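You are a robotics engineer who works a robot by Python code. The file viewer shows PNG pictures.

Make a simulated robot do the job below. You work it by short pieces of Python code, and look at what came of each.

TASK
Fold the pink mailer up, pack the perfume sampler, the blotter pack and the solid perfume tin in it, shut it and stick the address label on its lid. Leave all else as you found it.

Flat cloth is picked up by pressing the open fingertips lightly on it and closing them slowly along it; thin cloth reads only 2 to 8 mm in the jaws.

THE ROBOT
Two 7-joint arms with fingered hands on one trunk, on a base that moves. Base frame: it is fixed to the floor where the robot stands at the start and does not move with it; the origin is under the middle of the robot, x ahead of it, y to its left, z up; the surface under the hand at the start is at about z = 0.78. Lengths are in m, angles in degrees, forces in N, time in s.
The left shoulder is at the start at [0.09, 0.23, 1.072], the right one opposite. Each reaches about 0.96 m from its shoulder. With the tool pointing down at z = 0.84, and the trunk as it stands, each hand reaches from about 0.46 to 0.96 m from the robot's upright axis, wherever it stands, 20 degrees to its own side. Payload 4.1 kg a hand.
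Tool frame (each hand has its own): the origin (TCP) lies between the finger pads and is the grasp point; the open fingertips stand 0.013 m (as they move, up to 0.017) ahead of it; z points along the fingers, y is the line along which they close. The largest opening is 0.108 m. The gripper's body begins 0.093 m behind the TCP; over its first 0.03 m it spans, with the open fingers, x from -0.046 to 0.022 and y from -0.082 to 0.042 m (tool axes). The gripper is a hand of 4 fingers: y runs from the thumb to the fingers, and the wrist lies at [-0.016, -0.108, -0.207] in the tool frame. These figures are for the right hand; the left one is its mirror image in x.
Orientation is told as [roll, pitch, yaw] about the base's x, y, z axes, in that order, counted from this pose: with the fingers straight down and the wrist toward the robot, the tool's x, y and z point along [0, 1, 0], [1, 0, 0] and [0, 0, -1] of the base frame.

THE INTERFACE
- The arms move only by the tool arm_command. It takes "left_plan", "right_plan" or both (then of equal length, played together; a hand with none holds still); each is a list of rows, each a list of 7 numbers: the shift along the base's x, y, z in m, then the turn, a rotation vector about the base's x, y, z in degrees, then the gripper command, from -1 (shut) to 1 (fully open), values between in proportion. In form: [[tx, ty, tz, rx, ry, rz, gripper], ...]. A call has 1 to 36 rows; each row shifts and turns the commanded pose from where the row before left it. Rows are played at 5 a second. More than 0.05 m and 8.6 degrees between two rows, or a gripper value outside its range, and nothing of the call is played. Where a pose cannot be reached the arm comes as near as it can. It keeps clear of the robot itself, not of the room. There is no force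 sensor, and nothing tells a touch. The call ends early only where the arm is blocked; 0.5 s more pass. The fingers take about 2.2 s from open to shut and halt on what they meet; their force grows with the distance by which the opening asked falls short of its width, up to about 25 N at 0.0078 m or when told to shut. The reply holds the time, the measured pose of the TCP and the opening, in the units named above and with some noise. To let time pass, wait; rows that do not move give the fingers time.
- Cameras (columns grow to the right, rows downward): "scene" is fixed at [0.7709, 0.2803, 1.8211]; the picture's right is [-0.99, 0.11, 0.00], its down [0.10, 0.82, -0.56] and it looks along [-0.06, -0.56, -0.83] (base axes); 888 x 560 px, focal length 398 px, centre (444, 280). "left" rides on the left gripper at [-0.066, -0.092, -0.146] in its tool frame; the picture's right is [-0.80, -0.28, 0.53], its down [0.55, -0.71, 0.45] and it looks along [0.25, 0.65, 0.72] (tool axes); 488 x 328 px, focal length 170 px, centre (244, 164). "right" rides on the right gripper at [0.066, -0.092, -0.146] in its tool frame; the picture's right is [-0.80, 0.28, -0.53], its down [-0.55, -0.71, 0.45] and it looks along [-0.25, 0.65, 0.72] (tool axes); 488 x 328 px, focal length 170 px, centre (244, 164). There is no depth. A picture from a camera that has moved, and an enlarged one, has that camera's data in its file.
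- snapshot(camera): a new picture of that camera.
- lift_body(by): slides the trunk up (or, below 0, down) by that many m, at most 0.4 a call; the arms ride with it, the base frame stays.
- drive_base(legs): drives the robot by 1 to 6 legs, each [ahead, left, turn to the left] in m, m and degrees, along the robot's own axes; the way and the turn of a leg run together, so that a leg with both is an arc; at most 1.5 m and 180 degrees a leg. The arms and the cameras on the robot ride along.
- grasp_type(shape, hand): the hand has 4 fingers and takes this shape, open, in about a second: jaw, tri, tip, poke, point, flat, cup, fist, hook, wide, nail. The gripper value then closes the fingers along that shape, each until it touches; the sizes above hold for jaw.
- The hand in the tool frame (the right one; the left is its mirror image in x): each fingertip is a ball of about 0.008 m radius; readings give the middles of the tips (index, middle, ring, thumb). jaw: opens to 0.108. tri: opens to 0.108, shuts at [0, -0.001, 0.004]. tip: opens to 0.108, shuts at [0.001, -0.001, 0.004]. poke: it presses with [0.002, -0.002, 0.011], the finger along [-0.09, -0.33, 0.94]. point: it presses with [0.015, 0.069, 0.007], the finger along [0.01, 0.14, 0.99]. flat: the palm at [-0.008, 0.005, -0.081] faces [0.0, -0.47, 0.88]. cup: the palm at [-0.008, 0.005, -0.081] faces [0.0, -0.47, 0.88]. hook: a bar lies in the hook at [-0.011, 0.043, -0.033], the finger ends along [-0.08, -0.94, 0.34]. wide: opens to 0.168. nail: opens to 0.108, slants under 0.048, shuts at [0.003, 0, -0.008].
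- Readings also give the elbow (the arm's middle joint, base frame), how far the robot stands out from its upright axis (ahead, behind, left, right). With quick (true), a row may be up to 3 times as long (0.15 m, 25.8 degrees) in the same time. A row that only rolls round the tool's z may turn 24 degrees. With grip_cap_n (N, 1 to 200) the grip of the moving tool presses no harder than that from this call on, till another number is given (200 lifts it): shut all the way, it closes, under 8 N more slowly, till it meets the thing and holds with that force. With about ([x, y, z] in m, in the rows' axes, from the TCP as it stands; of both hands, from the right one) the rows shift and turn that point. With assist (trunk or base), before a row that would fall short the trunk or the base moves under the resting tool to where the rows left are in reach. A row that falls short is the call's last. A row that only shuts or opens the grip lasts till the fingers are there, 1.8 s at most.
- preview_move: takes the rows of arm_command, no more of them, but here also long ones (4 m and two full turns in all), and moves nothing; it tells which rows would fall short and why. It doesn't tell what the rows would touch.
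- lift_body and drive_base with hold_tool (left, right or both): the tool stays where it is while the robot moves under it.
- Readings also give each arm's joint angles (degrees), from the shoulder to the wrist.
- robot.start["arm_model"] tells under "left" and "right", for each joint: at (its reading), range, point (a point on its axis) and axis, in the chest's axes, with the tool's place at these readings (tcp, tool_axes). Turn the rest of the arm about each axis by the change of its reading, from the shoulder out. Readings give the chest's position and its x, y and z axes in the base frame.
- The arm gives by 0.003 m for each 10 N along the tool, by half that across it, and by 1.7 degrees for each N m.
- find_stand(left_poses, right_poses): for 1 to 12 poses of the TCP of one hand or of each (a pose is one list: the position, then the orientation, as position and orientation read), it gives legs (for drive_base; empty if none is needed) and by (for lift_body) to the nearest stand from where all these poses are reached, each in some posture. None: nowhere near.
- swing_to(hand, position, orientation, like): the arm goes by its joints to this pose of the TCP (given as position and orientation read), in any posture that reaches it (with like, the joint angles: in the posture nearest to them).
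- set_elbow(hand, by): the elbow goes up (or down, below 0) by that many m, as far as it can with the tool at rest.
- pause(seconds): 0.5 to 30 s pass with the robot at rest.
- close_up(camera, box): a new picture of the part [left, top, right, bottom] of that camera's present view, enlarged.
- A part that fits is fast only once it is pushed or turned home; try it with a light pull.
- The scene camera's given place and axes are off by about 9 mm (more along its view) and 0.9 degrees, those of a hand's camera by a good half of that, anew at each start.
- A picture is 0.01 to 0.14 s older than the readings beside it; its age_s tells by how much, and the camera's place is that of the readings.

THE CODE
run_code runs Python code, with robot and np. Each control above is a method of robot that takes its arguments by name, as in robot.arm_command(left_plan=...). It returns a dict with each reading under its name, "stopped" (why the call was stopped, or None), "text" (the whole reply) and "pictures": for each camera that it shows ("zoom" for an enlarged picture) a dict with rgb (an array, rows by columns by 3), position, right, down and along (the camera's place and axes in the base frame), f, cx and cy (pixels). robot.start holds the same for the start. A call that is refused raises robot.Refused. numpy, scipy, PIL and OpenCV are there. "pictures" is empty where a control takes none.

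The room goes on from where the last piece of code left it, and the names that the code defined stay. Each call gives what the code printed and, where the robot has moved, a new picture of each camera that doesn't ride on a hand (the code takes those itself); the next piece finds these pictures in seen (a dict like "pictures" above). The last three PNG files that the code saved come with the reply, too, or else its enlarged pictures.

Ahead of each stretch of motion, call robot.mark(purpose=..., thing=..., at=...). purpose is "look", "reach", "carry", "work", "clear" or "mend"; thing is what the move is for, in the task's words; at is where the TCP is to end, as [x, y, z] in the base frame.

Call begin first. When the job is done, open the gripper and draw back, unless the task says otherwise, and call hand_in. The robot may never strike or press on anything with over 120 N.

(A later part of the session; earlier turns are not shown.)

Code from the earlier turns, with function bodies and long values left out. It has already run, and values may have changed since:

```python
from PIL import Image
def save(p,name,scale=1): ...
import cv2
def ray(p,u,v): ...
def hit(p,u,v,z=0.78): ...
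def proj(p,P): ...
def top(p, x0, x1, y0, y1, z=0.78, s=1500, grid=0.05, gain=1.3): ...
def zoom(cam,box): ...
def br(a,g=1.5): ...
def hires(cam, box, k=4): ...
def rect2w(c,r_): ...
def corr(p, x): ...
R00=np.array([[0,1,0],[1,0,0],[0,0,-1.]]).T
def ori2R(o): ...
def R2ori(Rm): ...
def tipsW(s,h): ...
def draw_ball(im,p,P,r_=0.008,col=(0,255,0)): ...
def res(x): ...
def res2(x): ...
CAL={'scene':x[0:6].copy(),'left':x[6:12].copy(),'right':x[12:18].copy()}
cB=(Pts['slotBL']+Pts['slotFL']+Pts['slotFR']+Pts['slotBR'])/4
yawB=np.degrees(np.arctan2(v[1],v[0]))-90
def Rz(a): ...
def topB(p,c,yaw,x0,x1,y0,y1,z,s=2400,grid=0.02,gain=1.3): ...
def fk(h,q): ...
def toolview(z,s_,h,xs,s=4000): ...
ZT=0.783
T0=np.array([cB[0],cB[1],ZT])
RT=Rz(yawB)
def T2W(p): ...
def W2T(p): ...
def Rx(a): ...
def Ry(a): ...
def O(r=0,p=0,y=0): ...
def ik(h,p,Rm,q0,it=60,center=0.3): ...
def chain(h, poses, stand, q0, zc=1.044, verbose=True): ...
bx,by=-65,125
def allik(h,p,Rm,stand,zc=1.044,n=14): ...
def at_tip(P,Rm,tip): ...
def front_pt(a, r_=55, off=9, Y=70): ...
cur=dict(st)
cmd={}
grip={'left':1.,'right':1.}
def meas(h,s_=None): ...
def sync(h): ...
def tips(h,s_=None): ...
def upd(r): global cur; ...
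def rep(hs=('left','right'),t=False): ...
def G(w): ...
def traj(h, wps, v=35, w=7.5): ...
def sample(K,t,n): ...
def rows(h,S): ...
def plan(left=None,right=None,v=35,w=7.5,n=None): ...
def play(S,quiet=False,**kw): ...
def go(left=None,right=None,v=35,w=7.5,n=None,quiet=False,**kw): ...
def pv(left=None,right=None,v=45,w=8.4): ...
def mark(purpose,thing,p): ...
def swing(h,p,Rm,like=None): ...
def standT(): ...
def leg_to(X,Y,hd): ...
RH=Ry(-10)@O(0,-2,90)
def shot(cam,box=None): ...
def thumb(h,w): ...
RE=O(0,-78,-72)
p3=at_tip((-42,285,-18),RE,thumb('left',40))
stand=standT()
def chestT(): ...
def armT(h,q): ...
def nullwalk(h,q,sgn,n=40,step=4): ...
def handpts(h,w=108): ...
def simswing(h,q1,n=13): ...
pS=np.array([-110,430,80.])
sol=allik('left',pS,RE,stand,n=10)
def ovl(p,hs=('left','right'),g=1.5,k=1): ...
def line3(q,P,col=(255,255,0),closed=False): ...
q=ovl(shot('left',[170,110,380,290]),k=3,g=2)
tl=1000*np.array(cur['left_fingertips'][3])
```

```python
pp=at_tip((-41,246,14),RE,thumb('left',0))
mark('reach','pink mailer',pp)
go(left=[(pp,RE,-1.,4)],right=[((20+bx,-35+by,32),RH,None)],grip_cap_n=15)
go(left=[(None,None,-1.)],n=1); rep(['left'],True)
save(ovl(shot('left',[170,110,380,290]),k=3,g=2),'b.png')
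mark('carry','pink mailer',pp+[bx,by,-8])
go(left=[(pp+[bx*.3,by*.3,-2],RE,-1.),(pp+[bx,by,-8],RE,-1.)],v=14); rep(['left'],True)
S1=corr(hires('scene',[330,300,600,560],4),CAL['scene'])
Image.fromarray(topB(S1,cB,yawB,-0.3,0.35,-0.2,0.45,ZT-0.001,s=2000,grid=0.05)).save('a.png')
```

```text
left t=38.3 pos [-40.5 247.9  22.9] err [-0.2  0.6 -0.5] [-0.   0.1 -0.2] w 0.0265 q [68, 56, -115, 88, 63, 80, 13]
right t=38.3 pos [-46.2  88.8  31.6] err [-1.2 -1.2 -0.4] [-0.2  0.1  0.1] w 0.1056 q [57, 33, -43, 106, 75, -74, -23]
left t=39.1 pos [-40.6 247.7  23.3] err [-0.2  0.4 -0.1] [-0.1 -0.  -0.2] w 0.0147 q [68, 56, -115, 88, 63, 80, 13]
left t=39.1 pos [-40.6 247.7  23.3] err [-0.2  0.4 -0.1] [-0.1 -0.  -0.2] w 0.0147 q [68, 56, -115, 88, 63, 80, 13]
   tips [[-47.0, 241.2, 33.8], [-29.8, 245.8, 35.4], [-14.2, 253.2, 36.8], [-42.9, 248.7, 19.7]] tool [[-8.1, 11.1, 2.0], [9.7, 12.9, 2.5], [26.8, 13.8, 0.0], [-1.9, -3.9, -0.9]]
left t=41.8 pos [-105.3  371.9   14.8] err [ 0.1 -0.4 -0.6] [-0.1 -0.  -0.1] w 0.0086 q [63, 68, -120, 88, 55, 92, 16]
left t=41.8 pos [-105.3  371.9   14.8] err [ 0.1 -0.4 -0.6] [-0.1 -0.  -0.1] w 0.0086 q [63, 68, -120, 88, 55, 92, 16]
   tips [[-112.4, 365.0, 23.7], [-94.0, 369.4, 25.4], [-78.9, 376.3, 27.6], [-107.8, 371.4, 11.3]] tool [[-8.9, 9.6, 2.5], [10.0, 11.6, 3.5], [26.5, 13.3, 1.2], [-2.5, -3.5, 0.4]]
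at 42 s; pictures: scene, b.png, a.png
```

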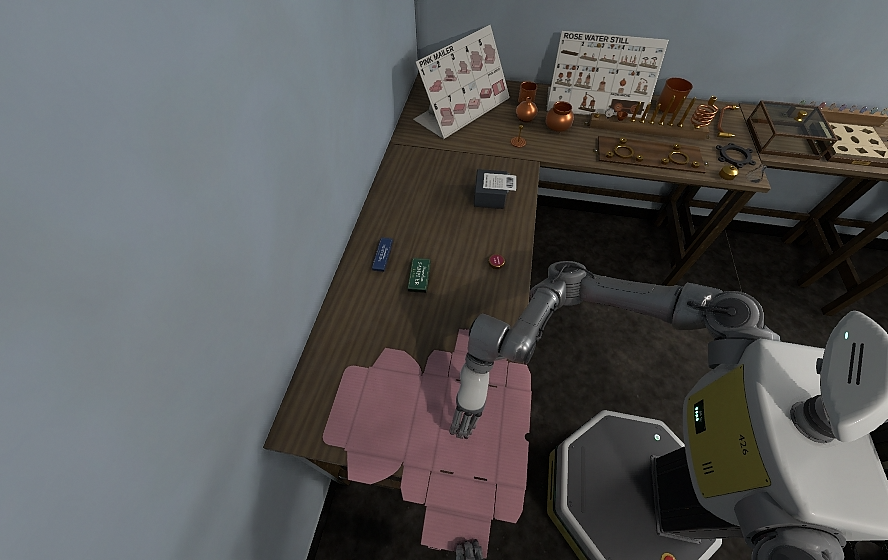

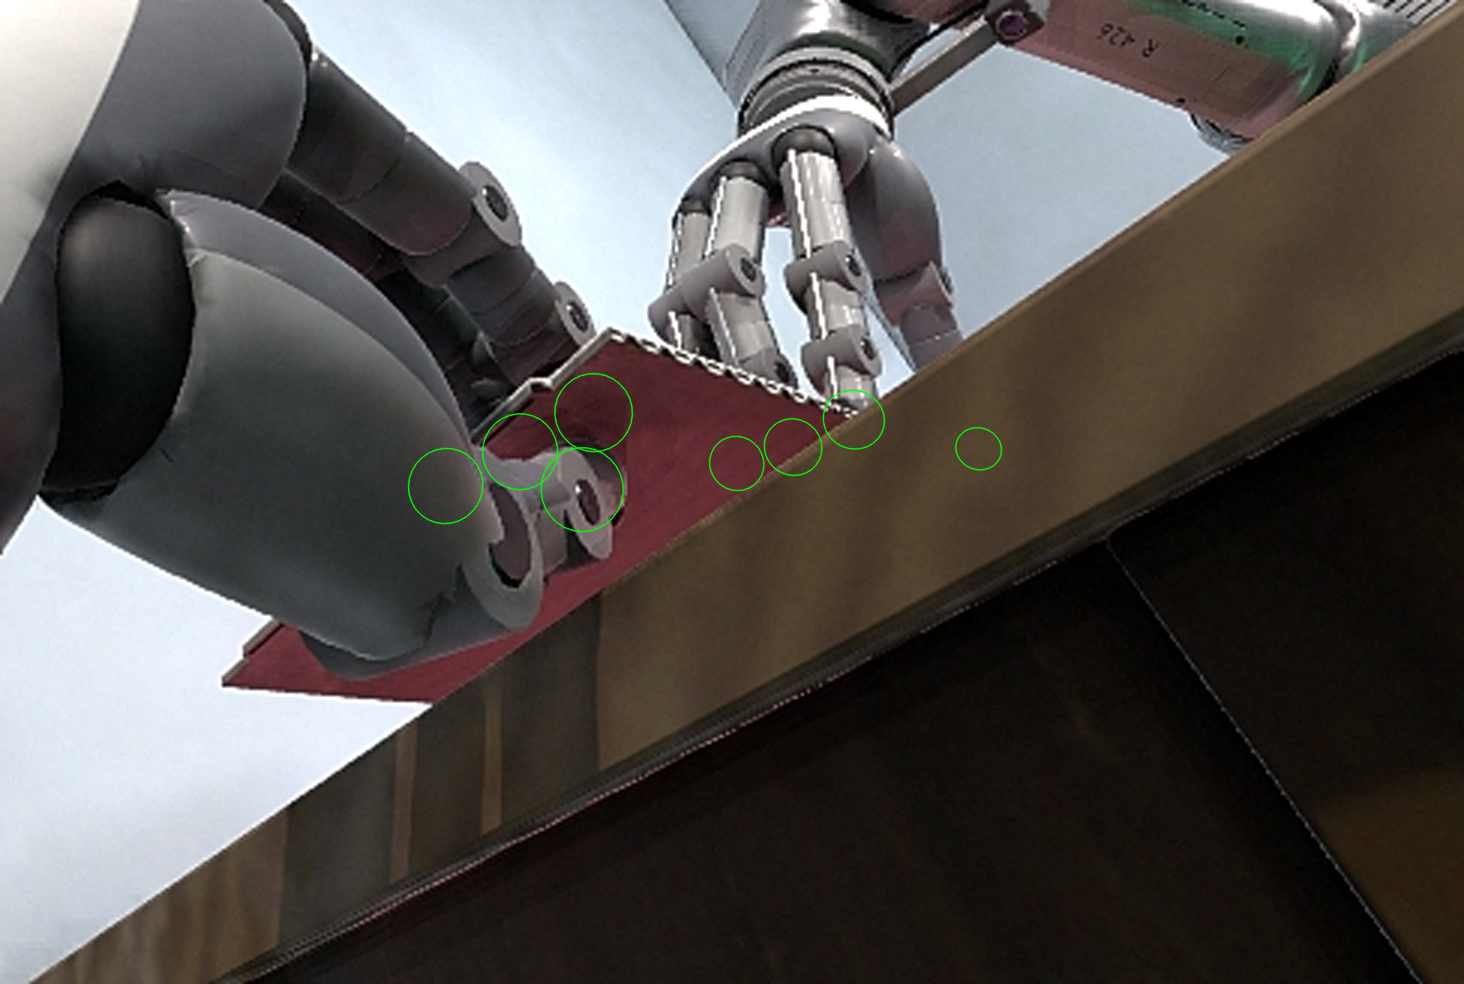

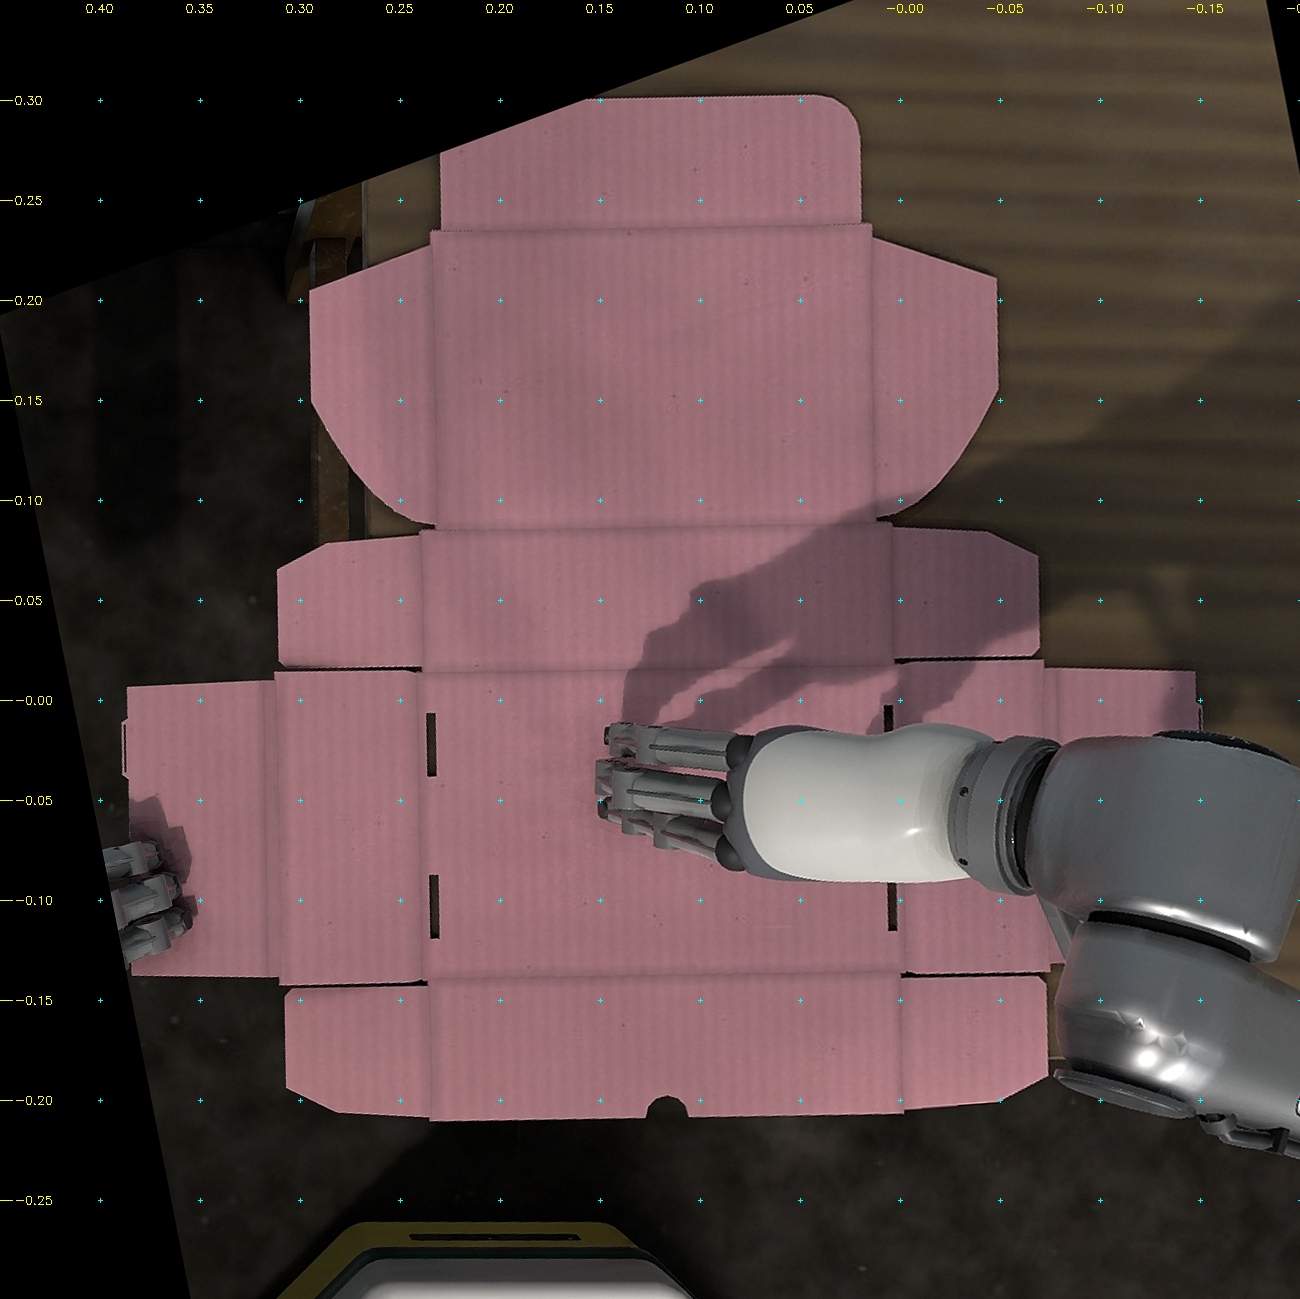

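```python
Z0=-1.7
def mir(P,sx=1,sy=1): return [(x_*sx,y_*sy) for x_,y_ in P]
ear=[(79.5,118),(79.5,185.5),(83.5,189.5),(129.2,189.5),(142,164.5),(145.3,118)]
wing=[(150.5,110),(152,119),(157,130),(166,140),(179,150.5),(195,161),(213,171.2),(268.2,171.2),(290,110)]
side=[(-76,120.5),(-78,124),(-78,192),(78,192),(78,124),(76,120.5)]
strip=[(-73.8,192),(-73.6,198.3),(73.6,198.3),(73.8,192)]
inner=[(-73.6,198.3),(-70.4,267.3),(-55,267.3),(-53,270.3),(-27.5,270.3),(-25.5,267.3),(25.5,267.3),(27.5,270.3),(53,270.3),(55,267.3),(70.4,267.3),(73.6,198.3)]
tuck=[(297,105),(340,105),(348,103.3),(355,98.5),(360,91),(361.6,83)]; tuck=tuck+mir(tuck[::-1],1,-1)
front=[(-76,118),(-147,118),(-147,11),(-139.3,7.8),(-136,0),(-139.3,-7.8),(-147,-11),(-147,-118),(-76,-118)]
PAN={'base':(None,None,None,[(-76,120.5),(76,120.5),(76,-120.5),(-76,-120.5)]),
 'front':('base',(-76,0),(0,1,0),front),'back':('base',(76,0),(0,-1,0),[(76,118),(147.5,118),(147.5,-118),(76,-118)]),
 'lid':('back',(147.5,0),(0,-1,0),[(147.5,110),(297,110),(297,-110),(147.5,-110)]),'tuck':('lid',(297,0),(0,-1,0),tuck)}
for s_,sy in(('L',1),('R',-1)):
    PAN['wing'+s_]=('lid',(0,110*sy),(sy,0,0),mir(wing,1,sy))
    PAN['earF'+s_]=('front',(0,118*sy),(sy,0,0),mir(ear,-1,sy)); PAN['earB'+s_]=('back',(0,118*sy),(sy,0,0),mir(ear,1,sy))
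    PAN['side'+s_]=('base',(0,120.5*sy),(sy,0,0),mir(side,1,sy)); PAN['strip'+s_]=('side'+s_,(0,192*sy),(sy,0,0),mir(strip,1,sy)); PAN['inner'+s_]=('strip'+s_,(0,198.3*sy),(sy,0,0),mir(inner,1,sy))
BOX={k:0. for k in PAN if k!='base'}; BOX.update(x=-61.,y=119.,yaw=1.,z=0.,rx=0.,ry=0.)
def rotm(ax,a):
    a=np.radians(a); ax=np.asarray(ax,float); K=np.array([[0,-ax[2],ax[1]],[ax[2],0,-ax[0]],[-ax[1],ax[0],0]])
    return np.eye(3)+np.sin(a)*K+(1-np.cos(a))*K@K
def frames(b):
    Fr={'base':(rotm((0,0,1),b['yaw'])@rotm((0,1,0),b['ry'])@rotm((1,0,0),b['rx']),np.array([b['x'],b['y'],Z0+b['z']]))}
    for k,(par,pt,ax,_) in PAN.items():
        if par:
            Rp,tp=Fr[par]; Q=rotm(ax,b[k]); c=np.array([pt[0],pt[1],0.]); Fr[k]=(Rp@Q,tp+Rp@(c-Q@c))
    return Fr
def ppt(b,k,x_,y_,n=0):
    Rm,t=frames(b)[k]; return Rm@np.array([x_,y_,n],float)+t
def polys(b):
    Fr=frames(b); return {k:np.c_[np.array(PAN[k][3],float),np.zeros(len(PAN[k][3]))]@Fr[k][0].T+Fr[k][1] for k in PAN}
def bx2T(p,b=None):
    b=b or BOX; return Rz(b['yaw'])@np.asarray(p,float)+[b['x'],b['y'],0]
def T2bx(p,b=None):
    b=b or BOX; return (np.asarray(p,float)-[b['x'],b['y'],0])@Rz(b['yaw'])
def inpoly(P,poly):
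    poly=np.asarray(poly,float); a=poly; b=np.roll(poly,-1,0); x_=P[:,:1]; y_=P[:,1:2]
    c=((a[:,1]>y_)!=(b[:,1]>y_))&(x_<(b[:,0]-a[:,0])*(y_-a[:,1])/(b[:,1]-a[:,1]+1e-12)+a[:,0])
    return c.sum(1)%2==1
def pdist(P,k,Fr):
    Rm,t=Fr[k]; Q=(P-t)@Rm; poly=np.array(PAN[k][3],float); a=poly; d=np.roll(poly,-1,0)-a
    u=np.clip(((Q[:,None,:2]-a)*d).sum(2)/(d*d).sum(1),0,1); e=np.linalg.norm(Q[:,None,:2]-a-u[...,None]*d,axis=2).min(1)
    e[inpoly(Q[:,:2],poly)]=0
    return np.hypot(e,Q[:,2])-0.8
EDG={}
for k in PAN:
    poly=np.array(PAN[k][3],float); E=[];Dr=[]
    for a,b in zip(poly,np.roll(poly,-1,0)):
        n=max(1,int(np.linalg.norm(b-a)/3))
        for u in (np.arange(n)+.5)/n: E.append([*(a+(b-a)*u),0]); Dr.append([*((b-a)/np.linalg.norm(b-a)),0])
    EDG[k]=(np.array(E),np.array(Dr))
def visible(P,k,Fr,cam):
    vis=np.ones(len(P),bool)
    for j in PAN:
        if j==k: continue
        Rm,t=Fr[j]; Q=(P-t)@Rm; c=(cam-t)@Rm
        m=(Q[:,2]*c[2]<0)&(np.abs(Q[:,2])>1.0)&vis
        if m.any():
            u=Q[m,2]/(Q[m,2]-c[2]); X_=Q[m]+(c-Q[m])*u[:,None]; vis[np.where(m)[0][inpoly(X_[:,:2],PAN[j][3])]]=False
    return vis
def TW(P): return T0+np.asarray(P,float)@RT.T/1000
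def drawbox(q,b=None,col=(0,255,255)):
    b=b or BOX; Fr=frames(b); cam=W2T(q['position'])
    for k in PAN:
        P=EDG[k][0]@Fr[k][0].T+Fr[k][1]; P=TW(P[visible(P,k,Fr,cam)]); P=P[(P-q['position'])@q['along']>0.02]
        for uv in np.clip(proj(q,P),-1e4,1e4): cv2.circle(q['rgb'],tuple(np.round((uv-.5)*16).astype(int).tolist()),18,col,-1,cv2.LINE_AA,4)
    return q
# hand as spheres (mm, tool frame)
def handsph(h,w):
    u=w/108.; S=[]
    def cap(a,b,ra,rb,nm):
        a=np.array(a,float);b=np.array(b,float);n=max(2,int(np.linalg.norm(b-a)/6))
        for t in np.linspace(0,1,n): S.append((*(a+(b-a)*t),ra+(rb-ra)*t,nm))
    for nm,x_,zt,zm,bul,xm in(('index',9,4,-83,0,12),('middle',-10,4,-90,10,-12),('ring',-28,0,-83,0,-36)):
        tip=(x_,8+53.5*u,zt); dip=(x_,15+bul*.5+41*u,zt-14); pip=((x_*2+xm)/3,24+bul*1.2+24*u,zt-40); mcp=(xm,29,zm)
        cap(tip,dip,7.8,8.5,nm);cap(dip,pip,8.5,9,nm);cap(pip,mcp,9,10,nm)
        cap((xm*.8,20,-100),(-16+x_*.3+3,-45,-135),17,22,'palm')
    tip=(1-8.5*u,-9-52*u,3); ip=(-1-6*u,-17-41*u,-14); mp=(-4-3*u,-27-25*u,-41); cm=(-8,-36,-88)
    cap(tip,ip,7.8,8.5,'thumb');cap(ip,mp,8.5,11,'thumb');cap(mp,cm,11,15,'thumb')
    cap((-16,-50,-140),(-16,-66,-155),36,36,'flange'); cap((-16,-90,-185),(-16,-115,-215),55,58,'wrist'); cap((30,-75,-148),(66,-98,-153),8,20,'cam')
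    A=np.array([s_[:4] for s_ in S]); 
    if h=='left': A[:,0]*=-1
    return A,[s_[4] for s_ in S]
def clear(h,p,Rm,w,b=None,lim=12,other=None):
    b=b or BOX; A,nm=handsph(h,w); P=np.array(p)+A[:,:3]@Rm.T; Fr=frames(b); out=[]
    for k in PAN:
        d=pdist(P,k,Fr)-A[:,3]; i=d.argmin()
        if d[i]<lim: out.append('%s/%s %.0f'%(nm[i],k,d[i]))
    d=np.linalg.norm(np.maximum(0,np.stack([-180-P[:,0],P[:,1]-266,P[:,2]+2.5],1)),axis=1)-A[:,3]; i=d.argmin()
    if d[i]<lim: out.append('%s/TABLE %.0f'%(nm[i],d[i]))
    if other is not None:
        A2,n2=handsph('left' if h=='right' else 'right',other[2]); P2=np.array(other[0])+A2[:,:3]@other[1].T
        D=np.linalg.norm(P[:,None]-P2,axis=2)-A[:,3:4]-A2[:,3]; i,j=np.unravel_index(D.argmin(),D.shape)
        if D[i,j]<35: out.append('%s/OTHER %s %.0f'%(nm[i],n2[j],D[i,j]))
    return ', '.join(out)
def drawhand(q,h,w=None):
    p,Rm=meas(h); A,nm=handsph(h,w if w is not None else 54*(grip[h]+1))
    for a in A[::2]: 
        P=T2W(p+Rm@a[:3])
        if (P-q['position'])@q['along']>0.03: draw_ball(q['rgb'],q,P,a[3]/1000,(255,200,0))
    return q
q=drawbox(ovl(S1,g=1.2)); drawhand(q,'right'); save(q,'a.png',1.3)
q=ovl(shot('left',[290,80,440,230]),k=3,g=1.6); drawhand(q,'right'); save(q,'b.png')
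```

```text
at 42 s; pictures: a.png, b.png
```

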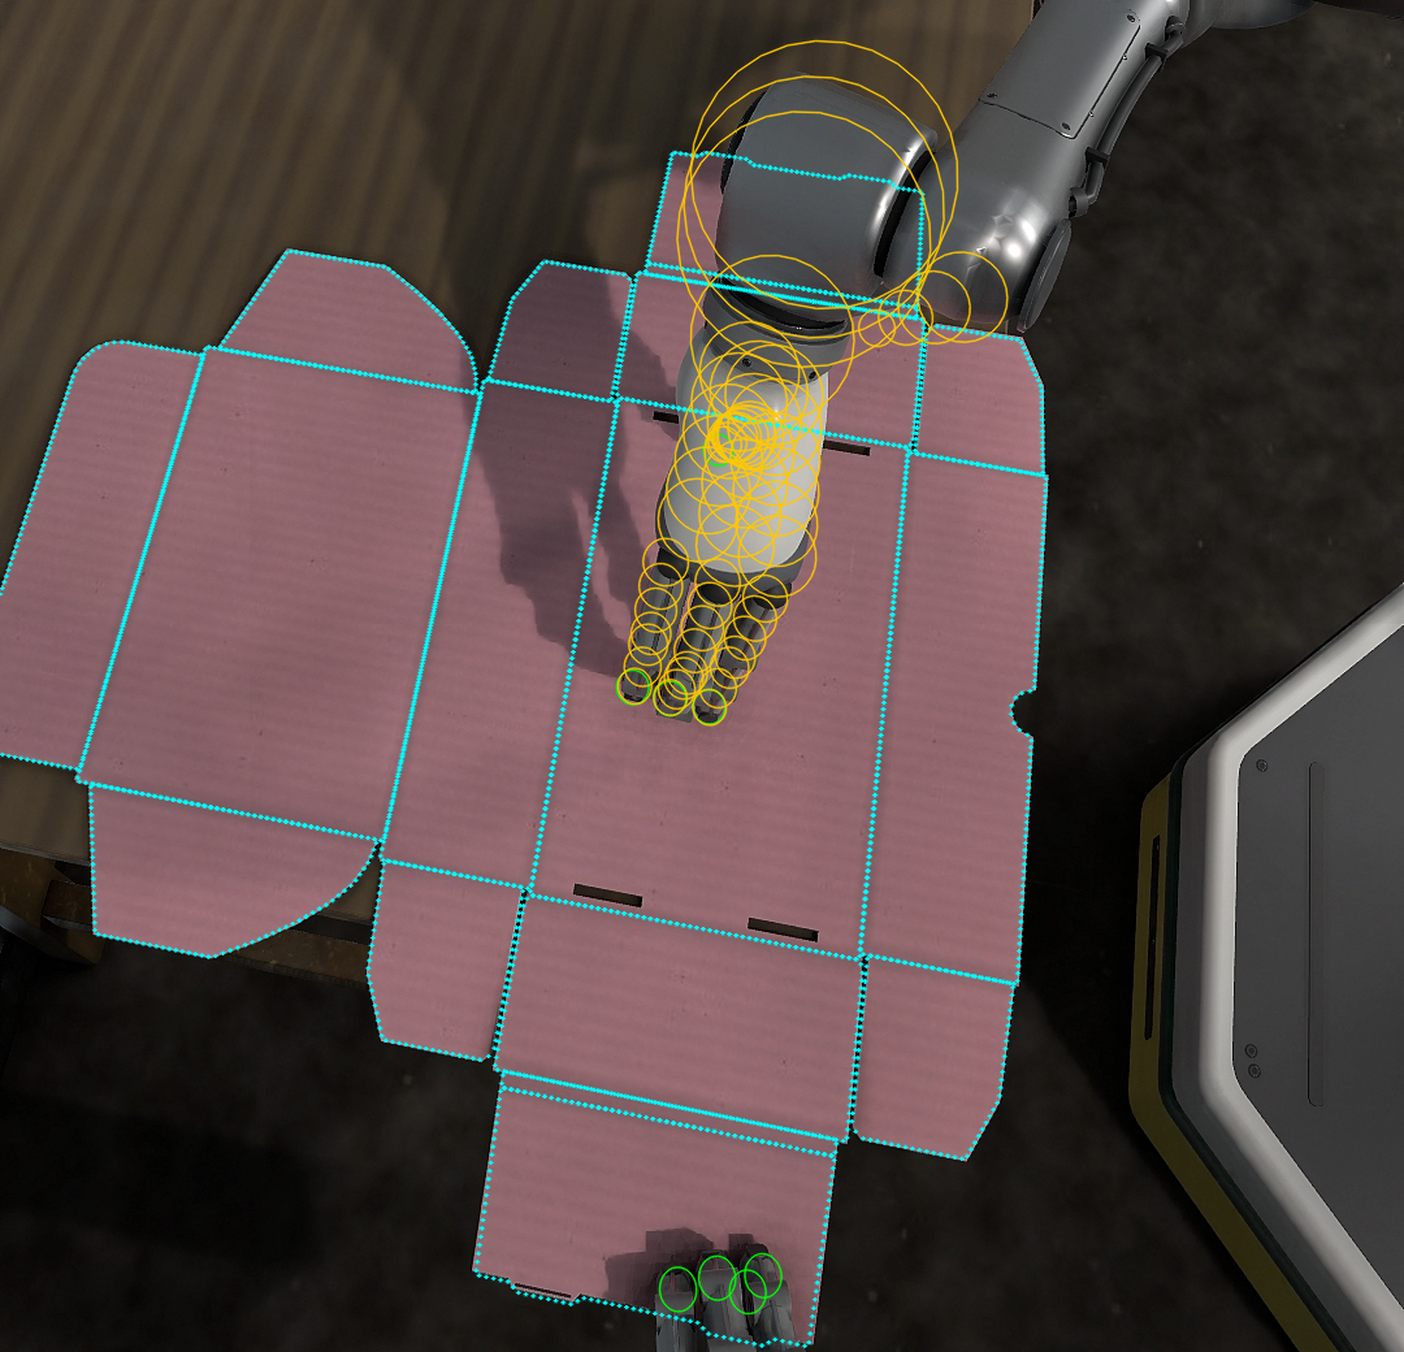

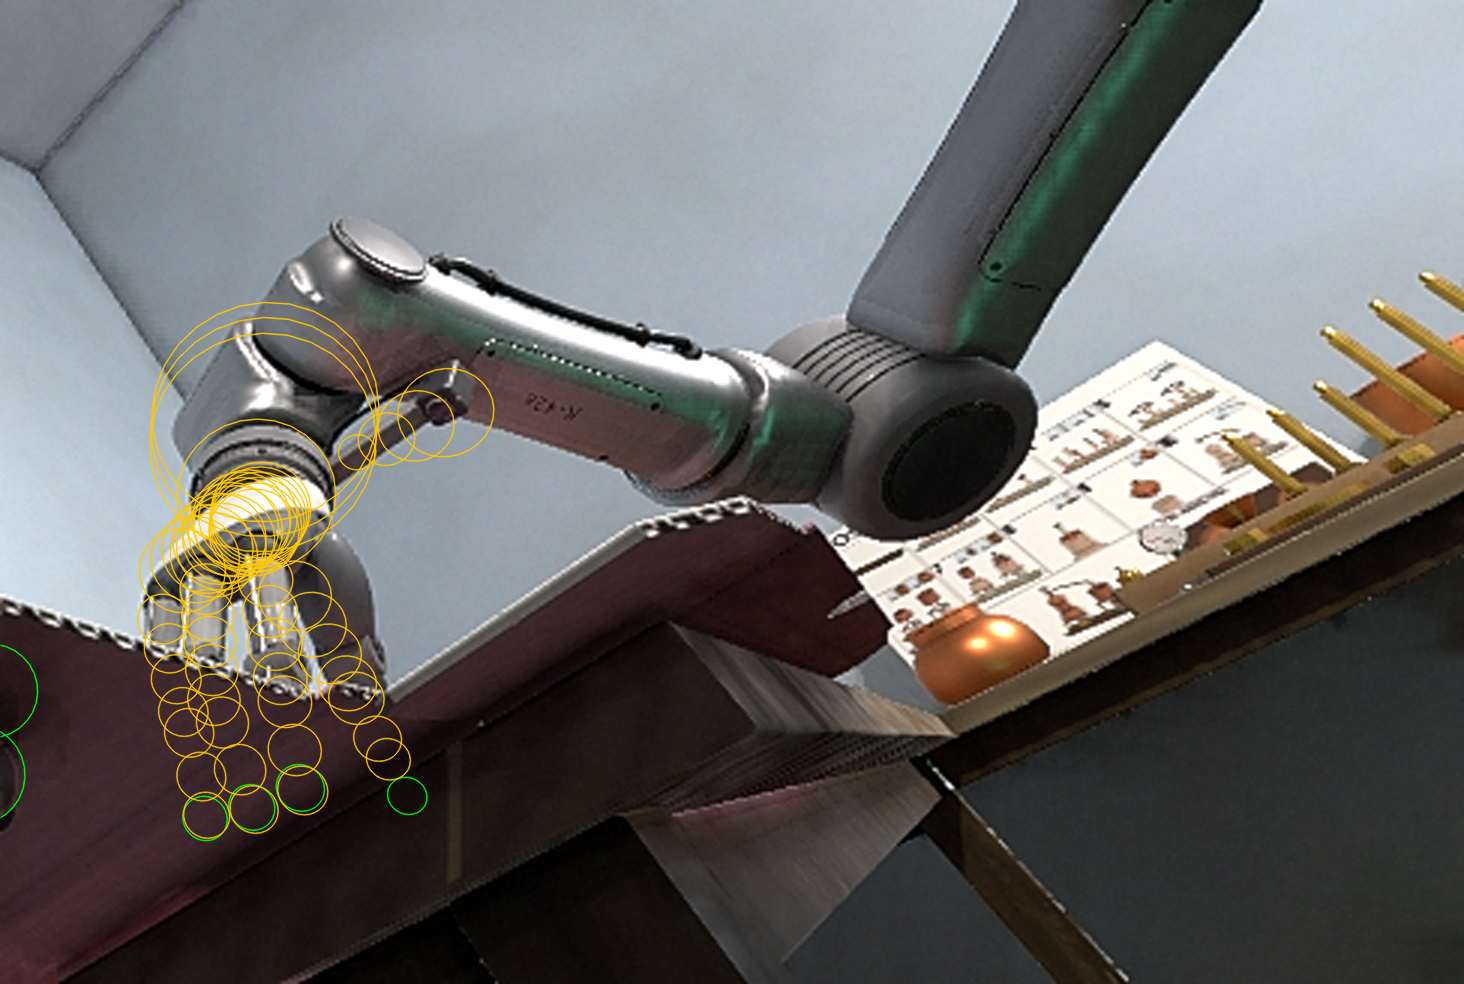

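```python
import inspect
_hs=handsph
def handsph(h,w):
    A,nm=_hs(h,w); A=A.copy(); sx=1 if h=='right' else -1
    for i,n_ in enumerate(nm):
        if n_=='thumb': A[i,0]+=sx*12*np.clip(-A[i,2]/70,0,1)
    return A,nm
ZC=6.6
def jtips(h,w):
    u=w/108.; t=np.array([[9,8+52.5*u,4],[-10,8+54*u,3.5],[-28,8+54*u,0.5],[1-8*u,-9-51.5*u,2.5]])
    return t if h=='right' else t*[-1,1,1]
def holdpose(h,idx_xy,lean,yaw,w=108,press=2.5,b=None):
    # index tip at idx_xy (box frame), index and thumb both on the card; lean toward the index side
    b=b or BOX; t=jtips(h,w); sg=1 if h=='right' else -1; best=None
    for p_ in np.arange(-15,15,0.1):
        Rm=Rz(yaw+b['yaw'])@Rx(-lean*sg)@Ry(p_)@R00; zz=(t@Rm.T)[:,2]; e=abs(zz[:3].min()-zz[3])
        if best is None or e<best[0]: best=(e,Rm,zz)
    _,Rm,zz=best; P=bx2T([*idx_xy,0])-Rm@t[0]; P[2]=ZC-press-zz.min()
    return P,Rm
PH,RHl=holdpose('right',(-5,25),45,90); print(PH,np.round(RHl,2),T2bx(PH+jtips('right',108)@RHl.T).round(1))
for a in(90,110,120,130): print(a,clear('right',PH,RHl,108,dict(BOX,back=a)))
def lidpose(a,Y,r_=150,off=9.5,rot=None):
    rot=min(a,85) if rot is None else rot
    Rm=Rz(BOX['yaw'])@Ry(-rot)@O(-80,0,10)
    P=ppt(dict(BOX,back=a,lid=0),'lid',76+r_,Y,-off)
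    return at_tip(P,Rm,jtips('left',0)[0]),Rm
LW=[(-7,157),(0,157),(10,157),(20,155),(30,135),(40,110),(50,95),(70,90),(90,90),(105,90),(120,90)]
for a,Y in LW:
    p,Rm=lidpose(a,Y); print(a,np.round(p),clear('left',p,Rm,0,dict(BOX,back=max(a,0)),other=(PH,RHl,108)))
p,Rm=lidpose(-7,157)
WL=[(cmd['left'][0]+[0,8,0],None,G(24),8),(cmd['left'][0]+[5,50,-3],None,G(24),20),((40,440,-20),O(-40,-40,-25),-1.),(p+[-20,60,-5],Rm,-1.),(p,Rm,-1.,18)]
pv(left=WL+[(*lidpose(a,Y),-1.) for a,Y in LW[1:]],right=[(PH+[0,0,15],RHl,None),(PH,RHl,None)])
```

```text
[-55.64143157  83.64440004   7.08721007] [[-0.71 -0.12  0.7 ]
 [-0.01  0.99  0.16]
 [-0.71  0.1  -0.7 ]] [[ -5.   25.    4.1]
 [  7.9  26.4  18. ]
 [ 18.6  26.   32.9]
 [ 17.6 -94.9   4.1]]
90 thumb/base -3, thumb/TABLE -1
110 thumb/base -3, thumb/TABLE -1
120 thumb/base -3, thumb/TABLE -1
130 thumb/base -3, wrist/lid 7, wrist/tuck 11, wrist/wingR -3, thumb/TABLE -1
-7 [150. 284. -36.] wrist/innerL 10, thumb/TABLE 5
0 [153. 284. -19.] index/wingL -2, wrist/innerL 10, thumb/TABLE 5
10 [154. 284.   5.] index/wingL -2, wrist/innerL 10, thumb/TABLE 7
20 [151. 282.  30.] index/wingL -2, wrist/innerL 8
30 [144. 262.  54.] index/wingL -6, wrist/innerL -10
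40 [132. 236.  76.] index/lid 1, index/wingL -10, wrist/innerL -30
50 [118. 221.  95.] index/lid -2, index/wingL -10, flange/earBL 6, wrist/innerL -43
70 [ 78. 215. 125.] index/lid -3, thumb/wingL -11, flange/earBL 2, wrist/stripL 10, wrist/innerL -48
90 [ 30. 215. 139.] index/lid -3, thumb/wingL -13, flange/earBL 1, wrist/stripL 10, wrist/innerL -49
105 [ -9. 214. 136.] thumb/lid -8, index/wingL -10, flange/earBL 7, cam/stripL 9, wrist/innerL -50
120 [-46. 213. 123.] thumb/lid -7, index/wingL -10, cam/earFL 7, cam/sideL 6, cam/stripL 3, wrist/innerL -56
33 rows: every row is in reach
left fingertips at the last pose, as now bent (base frame): [[0.717, 0.117, 0.918], [0.735, 0.114, 0.918], [0.752, 0.115, 0.916], [0.721, 0.117, 0.903]]
right fingertips at the last pose, as now bent (base frame): [[0.682, 0.058, 0.789], [0.694, 0.055, 0.802], [0.703, 0.051, 0.817], [0.667, -0.065, 0.789]]
at 42 s; pictures: scene
```

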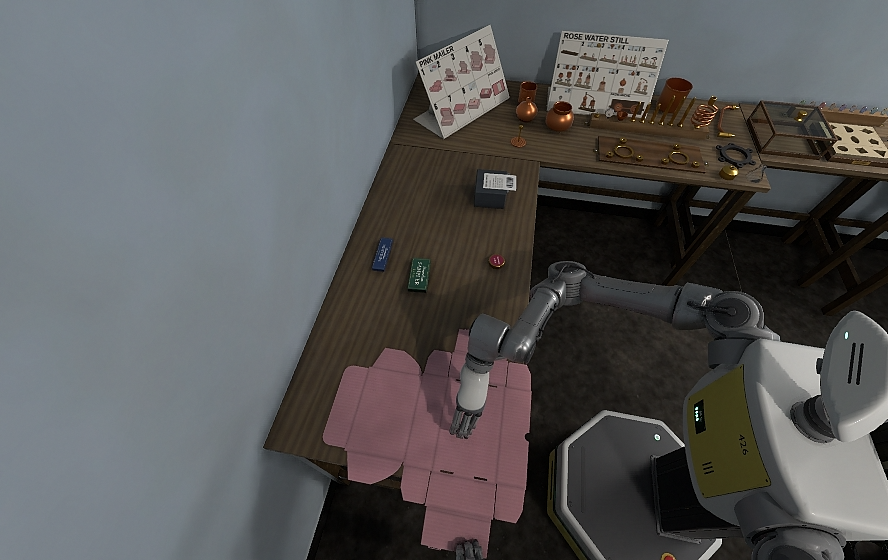

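```python
def lidpose(a,Y,r_=150,off=9.5,rot=None):
    rot=min(a,85) if rot is None else rot
    u=np.clip(a/50,0,1)
    Rm=Rz(BOX['yaw'])@Ry(-max(rot,0))@O(-82-12*u,0,10-35*u)
    P=ppt(dict(BOX,back=a,lid=0),'lid',76+r_,Y,-off)
    return at_tip(P,Rm,jtips('left',0)[0]),Rm
LW=[(-7,158),(0,158),(10,158),(20,155),(30,135),(40,110),(50,95),(70,90),(90,90),(105,90),(120,90)]
for a,Y in LW:
    p,Rm=lidpose(a,Y,rot=min(a,100)); print(a,np.round(p),clear('left',p,Rm,0,dict(BOX,back=max(a,0)),other=(PH,RHl,108)))
p,Rm=lidpose(-7,158)
WL=[(cmd['left'][0]+[0,8,0],None,G(24),8),(cmd['left'][0]+[5,55,-3],None,G(24),20),((40,440,-25),O(-40,-40,-25),-1.),(p+[-10,60,-5],Rm,-1.),(p,Rm,-1.,18)]
S=plan(left=WL)
for p_,R_,g in S['left']: print(np.round(p_),clear('left',p_,R_,54*(g+1),dict(BOX,sideL=5)))
pv(left=WL+[(*lidpose(a,Y,rot=min(a,100)),-1.) for a,Y in LW[1:]])
```

```text
-7 [151. 284. -38.] thumb/TABLE 6
0 [153. 285. -20.] index/wingL -2, wrist/innerL 11, thumb/TABLE 6
10 [155. 285.   5.] index/wingL -1, middle/TABLE 9
20 [152. 283.  30.] index/wingL -1
30 [146. 263.  54.] index/wingL -2
40 [135. 238.  76.] index/lid 1, index/wingL -1
50 [120. 224.  97.] index/lid 1, index/wingL 1
70 [ 80. 218. 127.] index/lid 1, index/wingL 1
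90 [ 32. 217. 142.] index/lid 1, index/wingL 1
105 [ -6. 216. 142.] index/lid 1, index/wingL 3
120 [-43. 216. 129.] index/lid 1, thumb/wingL 1
[-105.  377.   15.] thumb/innerL 2
[-105.  383.   15.] thumb/innerL 8
[-103.  402.   14.] 
[-101.  421.   13.] 
[-85. 429.   8.] 
[-61. 431.   2.] 
[-38. 433.  -4.] 
[-14. 435. -11.] 
[ 10. 437. -17.] 
[ 33. 439. -23.] 
[ 49. 432. -27.] 
[ 61. 420. -29.] 
[ 74. 408. -31.] 
[ 86. 397. -33.] 
[ 98. 385. -35.] 
[111. 373. -37.] 
[123. 361. -40.] 
[135. 350. -42.] 
[143. 335. -42.] 
[145. 318. -41.] 
[148. 301. -39.] 
[151. 284. -38.] thumb/TABLE 6
35 rows: left hand would fall short: row 24, 25, 26, 27, 28 (row 24: the arm is stretched; short by 0.008 m and 4.0 degrees; another posture of the arm reaches the last pose; with assist the robot looks for a place from which the rows are in reach)
left fingertips at the last pose, as now bent (base frame): [[0.717, 0.115, 0.918], [0.733, 0.107, 0.922], [0.749, 0.103, 0.926], [0.727, 0.12, 0.907]]
at 42 s; pictures: scene
```

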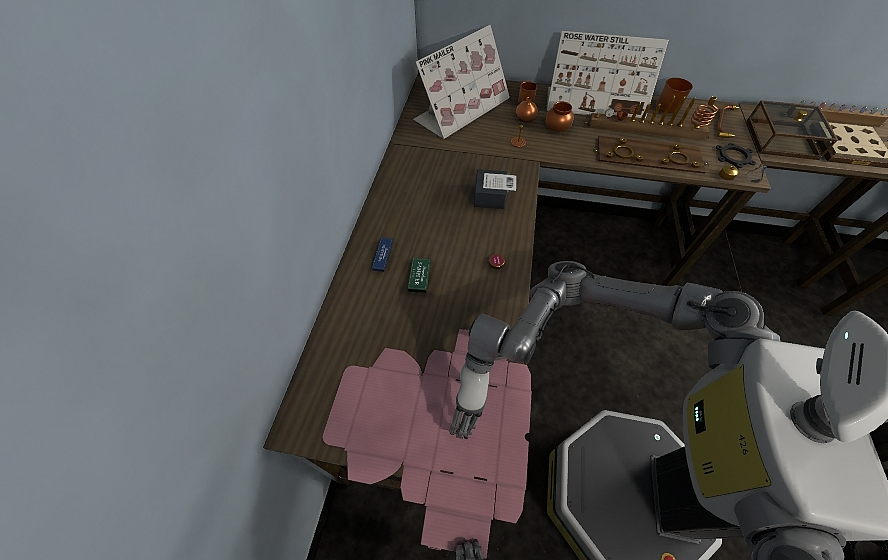

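```python
def lidpose(a,Y,r_=145,off=9.5,rot=None):
    rot=min(a,100) if rot is None else rot
    u=np.clip(a/50,0,1); u2=np.clip((a-10)/55,0,1)
    Rm=Rz(BOX['yaw'])@Ry(-max(rot,0))@O(-82-11*u,0,8-30*u2)
    P=ppt(dict(BOX,back=a,lid=0),'lid',76+r_,Y,-off)
    return at_tip(P,Rm,jtips('left',0)[0]),Rm
LW=[(-7,158),(0,158),(10,158),(20,156),(30,146),(40,128),(50,108),(62,92),(75,90),(90,90),(105,90),(120,90)]
for a,Y in LW:
    p,Rm=lidpose(a,Y); print(a,np.round(p),clear('left',p,Rm,0,dict(BOX,back=max(a,0),sideL=4),other=(PH,RHl,108)))
p,Rm=lidpose(-7,158)
WL=[(cmd['left'][0]+[0,8,0],None,G(24),8),(cmd['left'][0]+[5,55,-3],None,G(24),20),((40,440,-25),O(-40,-40,-25),-1.),(p+[-10,60,-5],Rm,-1.),(p,Rm,-1.,18)]
pv(left=WL+[(*lidpose(a,Y),-1.) for a,Y in LW[1:]])
```

```text
-7 [146. 285. -37.] thumb/TABLE 6
0 [148. 285. -20.] index/wingL -2, thumb/TABLE 6
10 [150. 284.   4.] index/wingL -1, thumb/TABLE 7
20 [147. 283.  28.] index/wingL -1
30 [140. 273.  51.] index/wingL -1
40 [130. 255.  73.] index/lid 12, index/wingL -1
50 [116. 235.  92.] index/lid 1, index/wingL 1
62 [ 95. 220. 112.] index/lid 1, index/wingL 0
75 [ 67. 218. 128.] index/lid 1, palm/wingL 0
90 [ 32. 217. 137.] index/lid 1, palm/wingL 0
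105 [ -5. 216. 136.] index/lid 1, thumb/wingL 2
120 [-41. 216. 124.] index/lid 1, thumb/wingL -1
34 rows: left hand would fall short: row 25, 26 (row 25: the arm is stretched; short by 0.005 m and 2.0 degrees; another posture of the arm reaches the last pose; with assist the robot looks for a place from which the rows are in reach)
left fingertips at the last pose, as now bent (base frame): [[0.719, 0.114, 0.913], [0.735, 0.107, 0.918], [0.751, 0.104, 0.922], [0.729, 0.119, 0.903]]
at 42 s; pictures: scene
```

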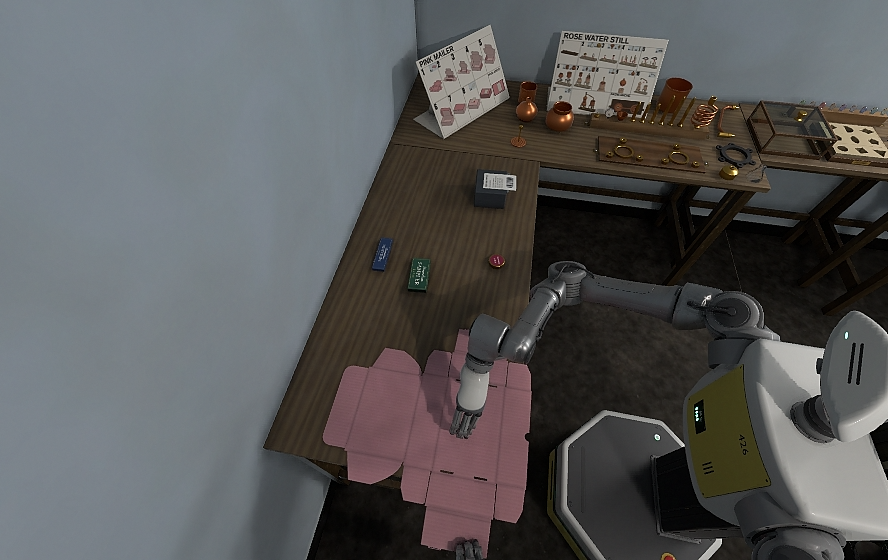

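```python
def lidpose(a,Y,r_=145,off=9.5,rot=None):
    rot=min(a,100) if rot is None else rot
    u=np.clip(a/50,0,1); u2=np.clip((a-18)/52,0,1)
    Rm=Rz(BOX['yaw'])@Ry(-max(rot,0))@O(-82-11*u,0,11-33*u2)
    P=ppt(dict(BOX,back=a,lid=0),'lid',76+r_,Y,-off)
    return at_tip(P,Rm,jtips('left',0)[0]),Rm
for a,Y in LW:
    p,Rm=lidpose(a,Y); print(a,np.round(p),clear('left',p,Rm,0,dict(BOX,back=max(a,0),sideL=4),other=(PH,RHl,108)))
p,Rm=lidpose(-7,158.5)
WL=[(cmd['left'][0]+[0,8,0],None,G(24),8),(cmd['left'][0]+[5,55,-3],None,G(24),20),((40,445,-25),O(-40,-40,-25),-1.),(p+[-10,60,-5],Rm,-1.),(p,Rm,-1.,18)]
pv(left=WL+[(*lidpose(a,Y),-1.) for a,Y in LW[1:]])
mark('reach','pink mailer',PH)
go(right=[(PH+[0,0,14],RHl,None),(PH,RHl,None,5)]); rep(['right'],True)
mark('reach','pink mailer',p)
go(left=WL); rep(t=True)
save(drawbox(ovl(shot('scene',[320,340,560,560]),k=1.6,g=1.3)),'a.png'); save(ovl(shot('left'),k=2.5,g=1.8),'b.png')
```

```text
-7 [146. 284. -37.] thumb/TABLE 6
0 [148. 284. -20.] index/wingL -2, wrist/innerL 9, thumb/TABLE 6
10 [149. 284.   4.] index/wingL -1, wrist/innerL 11, thumb/TABLE 7
20 [147. 282.  28.] index/wingL -1
30 [140. 272.  51.] index/wingL -1
40 [130. 255.  72.] index/lid 12, index/wingL -1
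50 [116. 235.  92.] index/lid 1, index/wingL 1
62 [ 95. 219. 112.] index/lid 1, index/wingL 0
75 [ 67. 218. 128.] index/lid 1, palm/wingL 0
90 [ 32. 217. 137.] index/lid 1, palm/wingL 0
105 [ -5. 216. 136.] index/lid 1, thumb/wingL 2
120 [-41. 216. 124.] index/lid 1, thumb/wingL -1
35 rows: left hand would fall short: row 27 (row 27: the arm is stretched; short by 0.004 m and 2.0 degrees; another posture of the arm reaches the last pose; with assist the robot looks for a place from which the rows are in reach)
left fingertips at the last pose, as now bent (base frame): [[0.719, 0.115, 0.914], [0.735, 0.108, 0.918], [0.751, 0.104, 0.922], [0.729, 0.12, 0.903]]
right t=43.9 pos [-57.8  81.8   9.1] err [-2.2 -1.9  2. ] [-0.3 -0.3  0.1] w 0.1056 q [39, 36, -47, 123, 38, -54, -34]
right t=43.9 pos [-57.8  81.8   9.1] err [-2.2 -1.9  2. ] [-0.3 -0.3  0.1] w 0.1056 q [39, 36, -47, 123, 38, -54, -34]
   tips [[-69.3, 143.0, 6.8], [-56.0, 143.9, 20.1], [-44.6, 143.7, 34.8], [-44.3, 22.2, 6.8]] tool [[8.6, 61.6, 3.0], [-10.2, 62.2, 3.2], [-28.7, 62.0, 0.9], [-6.8, -60.7, 1.9]]
left t=49.6 pos [146.7 283.2 -36.4] err [ 0.6 -1.5  0.8] [0. 0. 0.] w 0.0 q [71, 46, -114, 67, 90, 41, 95]
left t=49.6 pos [146.7 283.2 -36.4] err [ 0.6 -1.5  0.8] [0. 0. 0.] w 0.0 q [71, 46, -114, 67, 90, 41, 95]
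   tips [[152.2, 278.1, -28.9], [147.9, 281.9, -47.6], [149.6, 287.3, -63.3], [143.6, 280.8, -35.0]] tool [[-8.3, 4.3, 5.0], [10.9, 0.9, 3.0], [27.1, 3.7, 0.4], [-1.6, -3.5, 1.5]]
right t=49.6 pos [-57.7  82.   10.4] err [-2.1 -1.6  3.3] [ 0.2 -0.5  0.1] w 0.0996 q [38, 36, -46, 123, 38, -53, -33]
   tips [[-65.9, 134.9, 6.4], [-55.9, 144.1, 22.0], [-44.5, 143.7, 36.7], [-44.9, 25.2, 7.9]] tool [[8.0, 52.8, 5.5], [-10.2, 62.2, 3.2], [-28.7, 62.0, 0.9], [-6.6, -57.9, 1.6]]
at 52 s; pictures: scene, a.png, b.png
```

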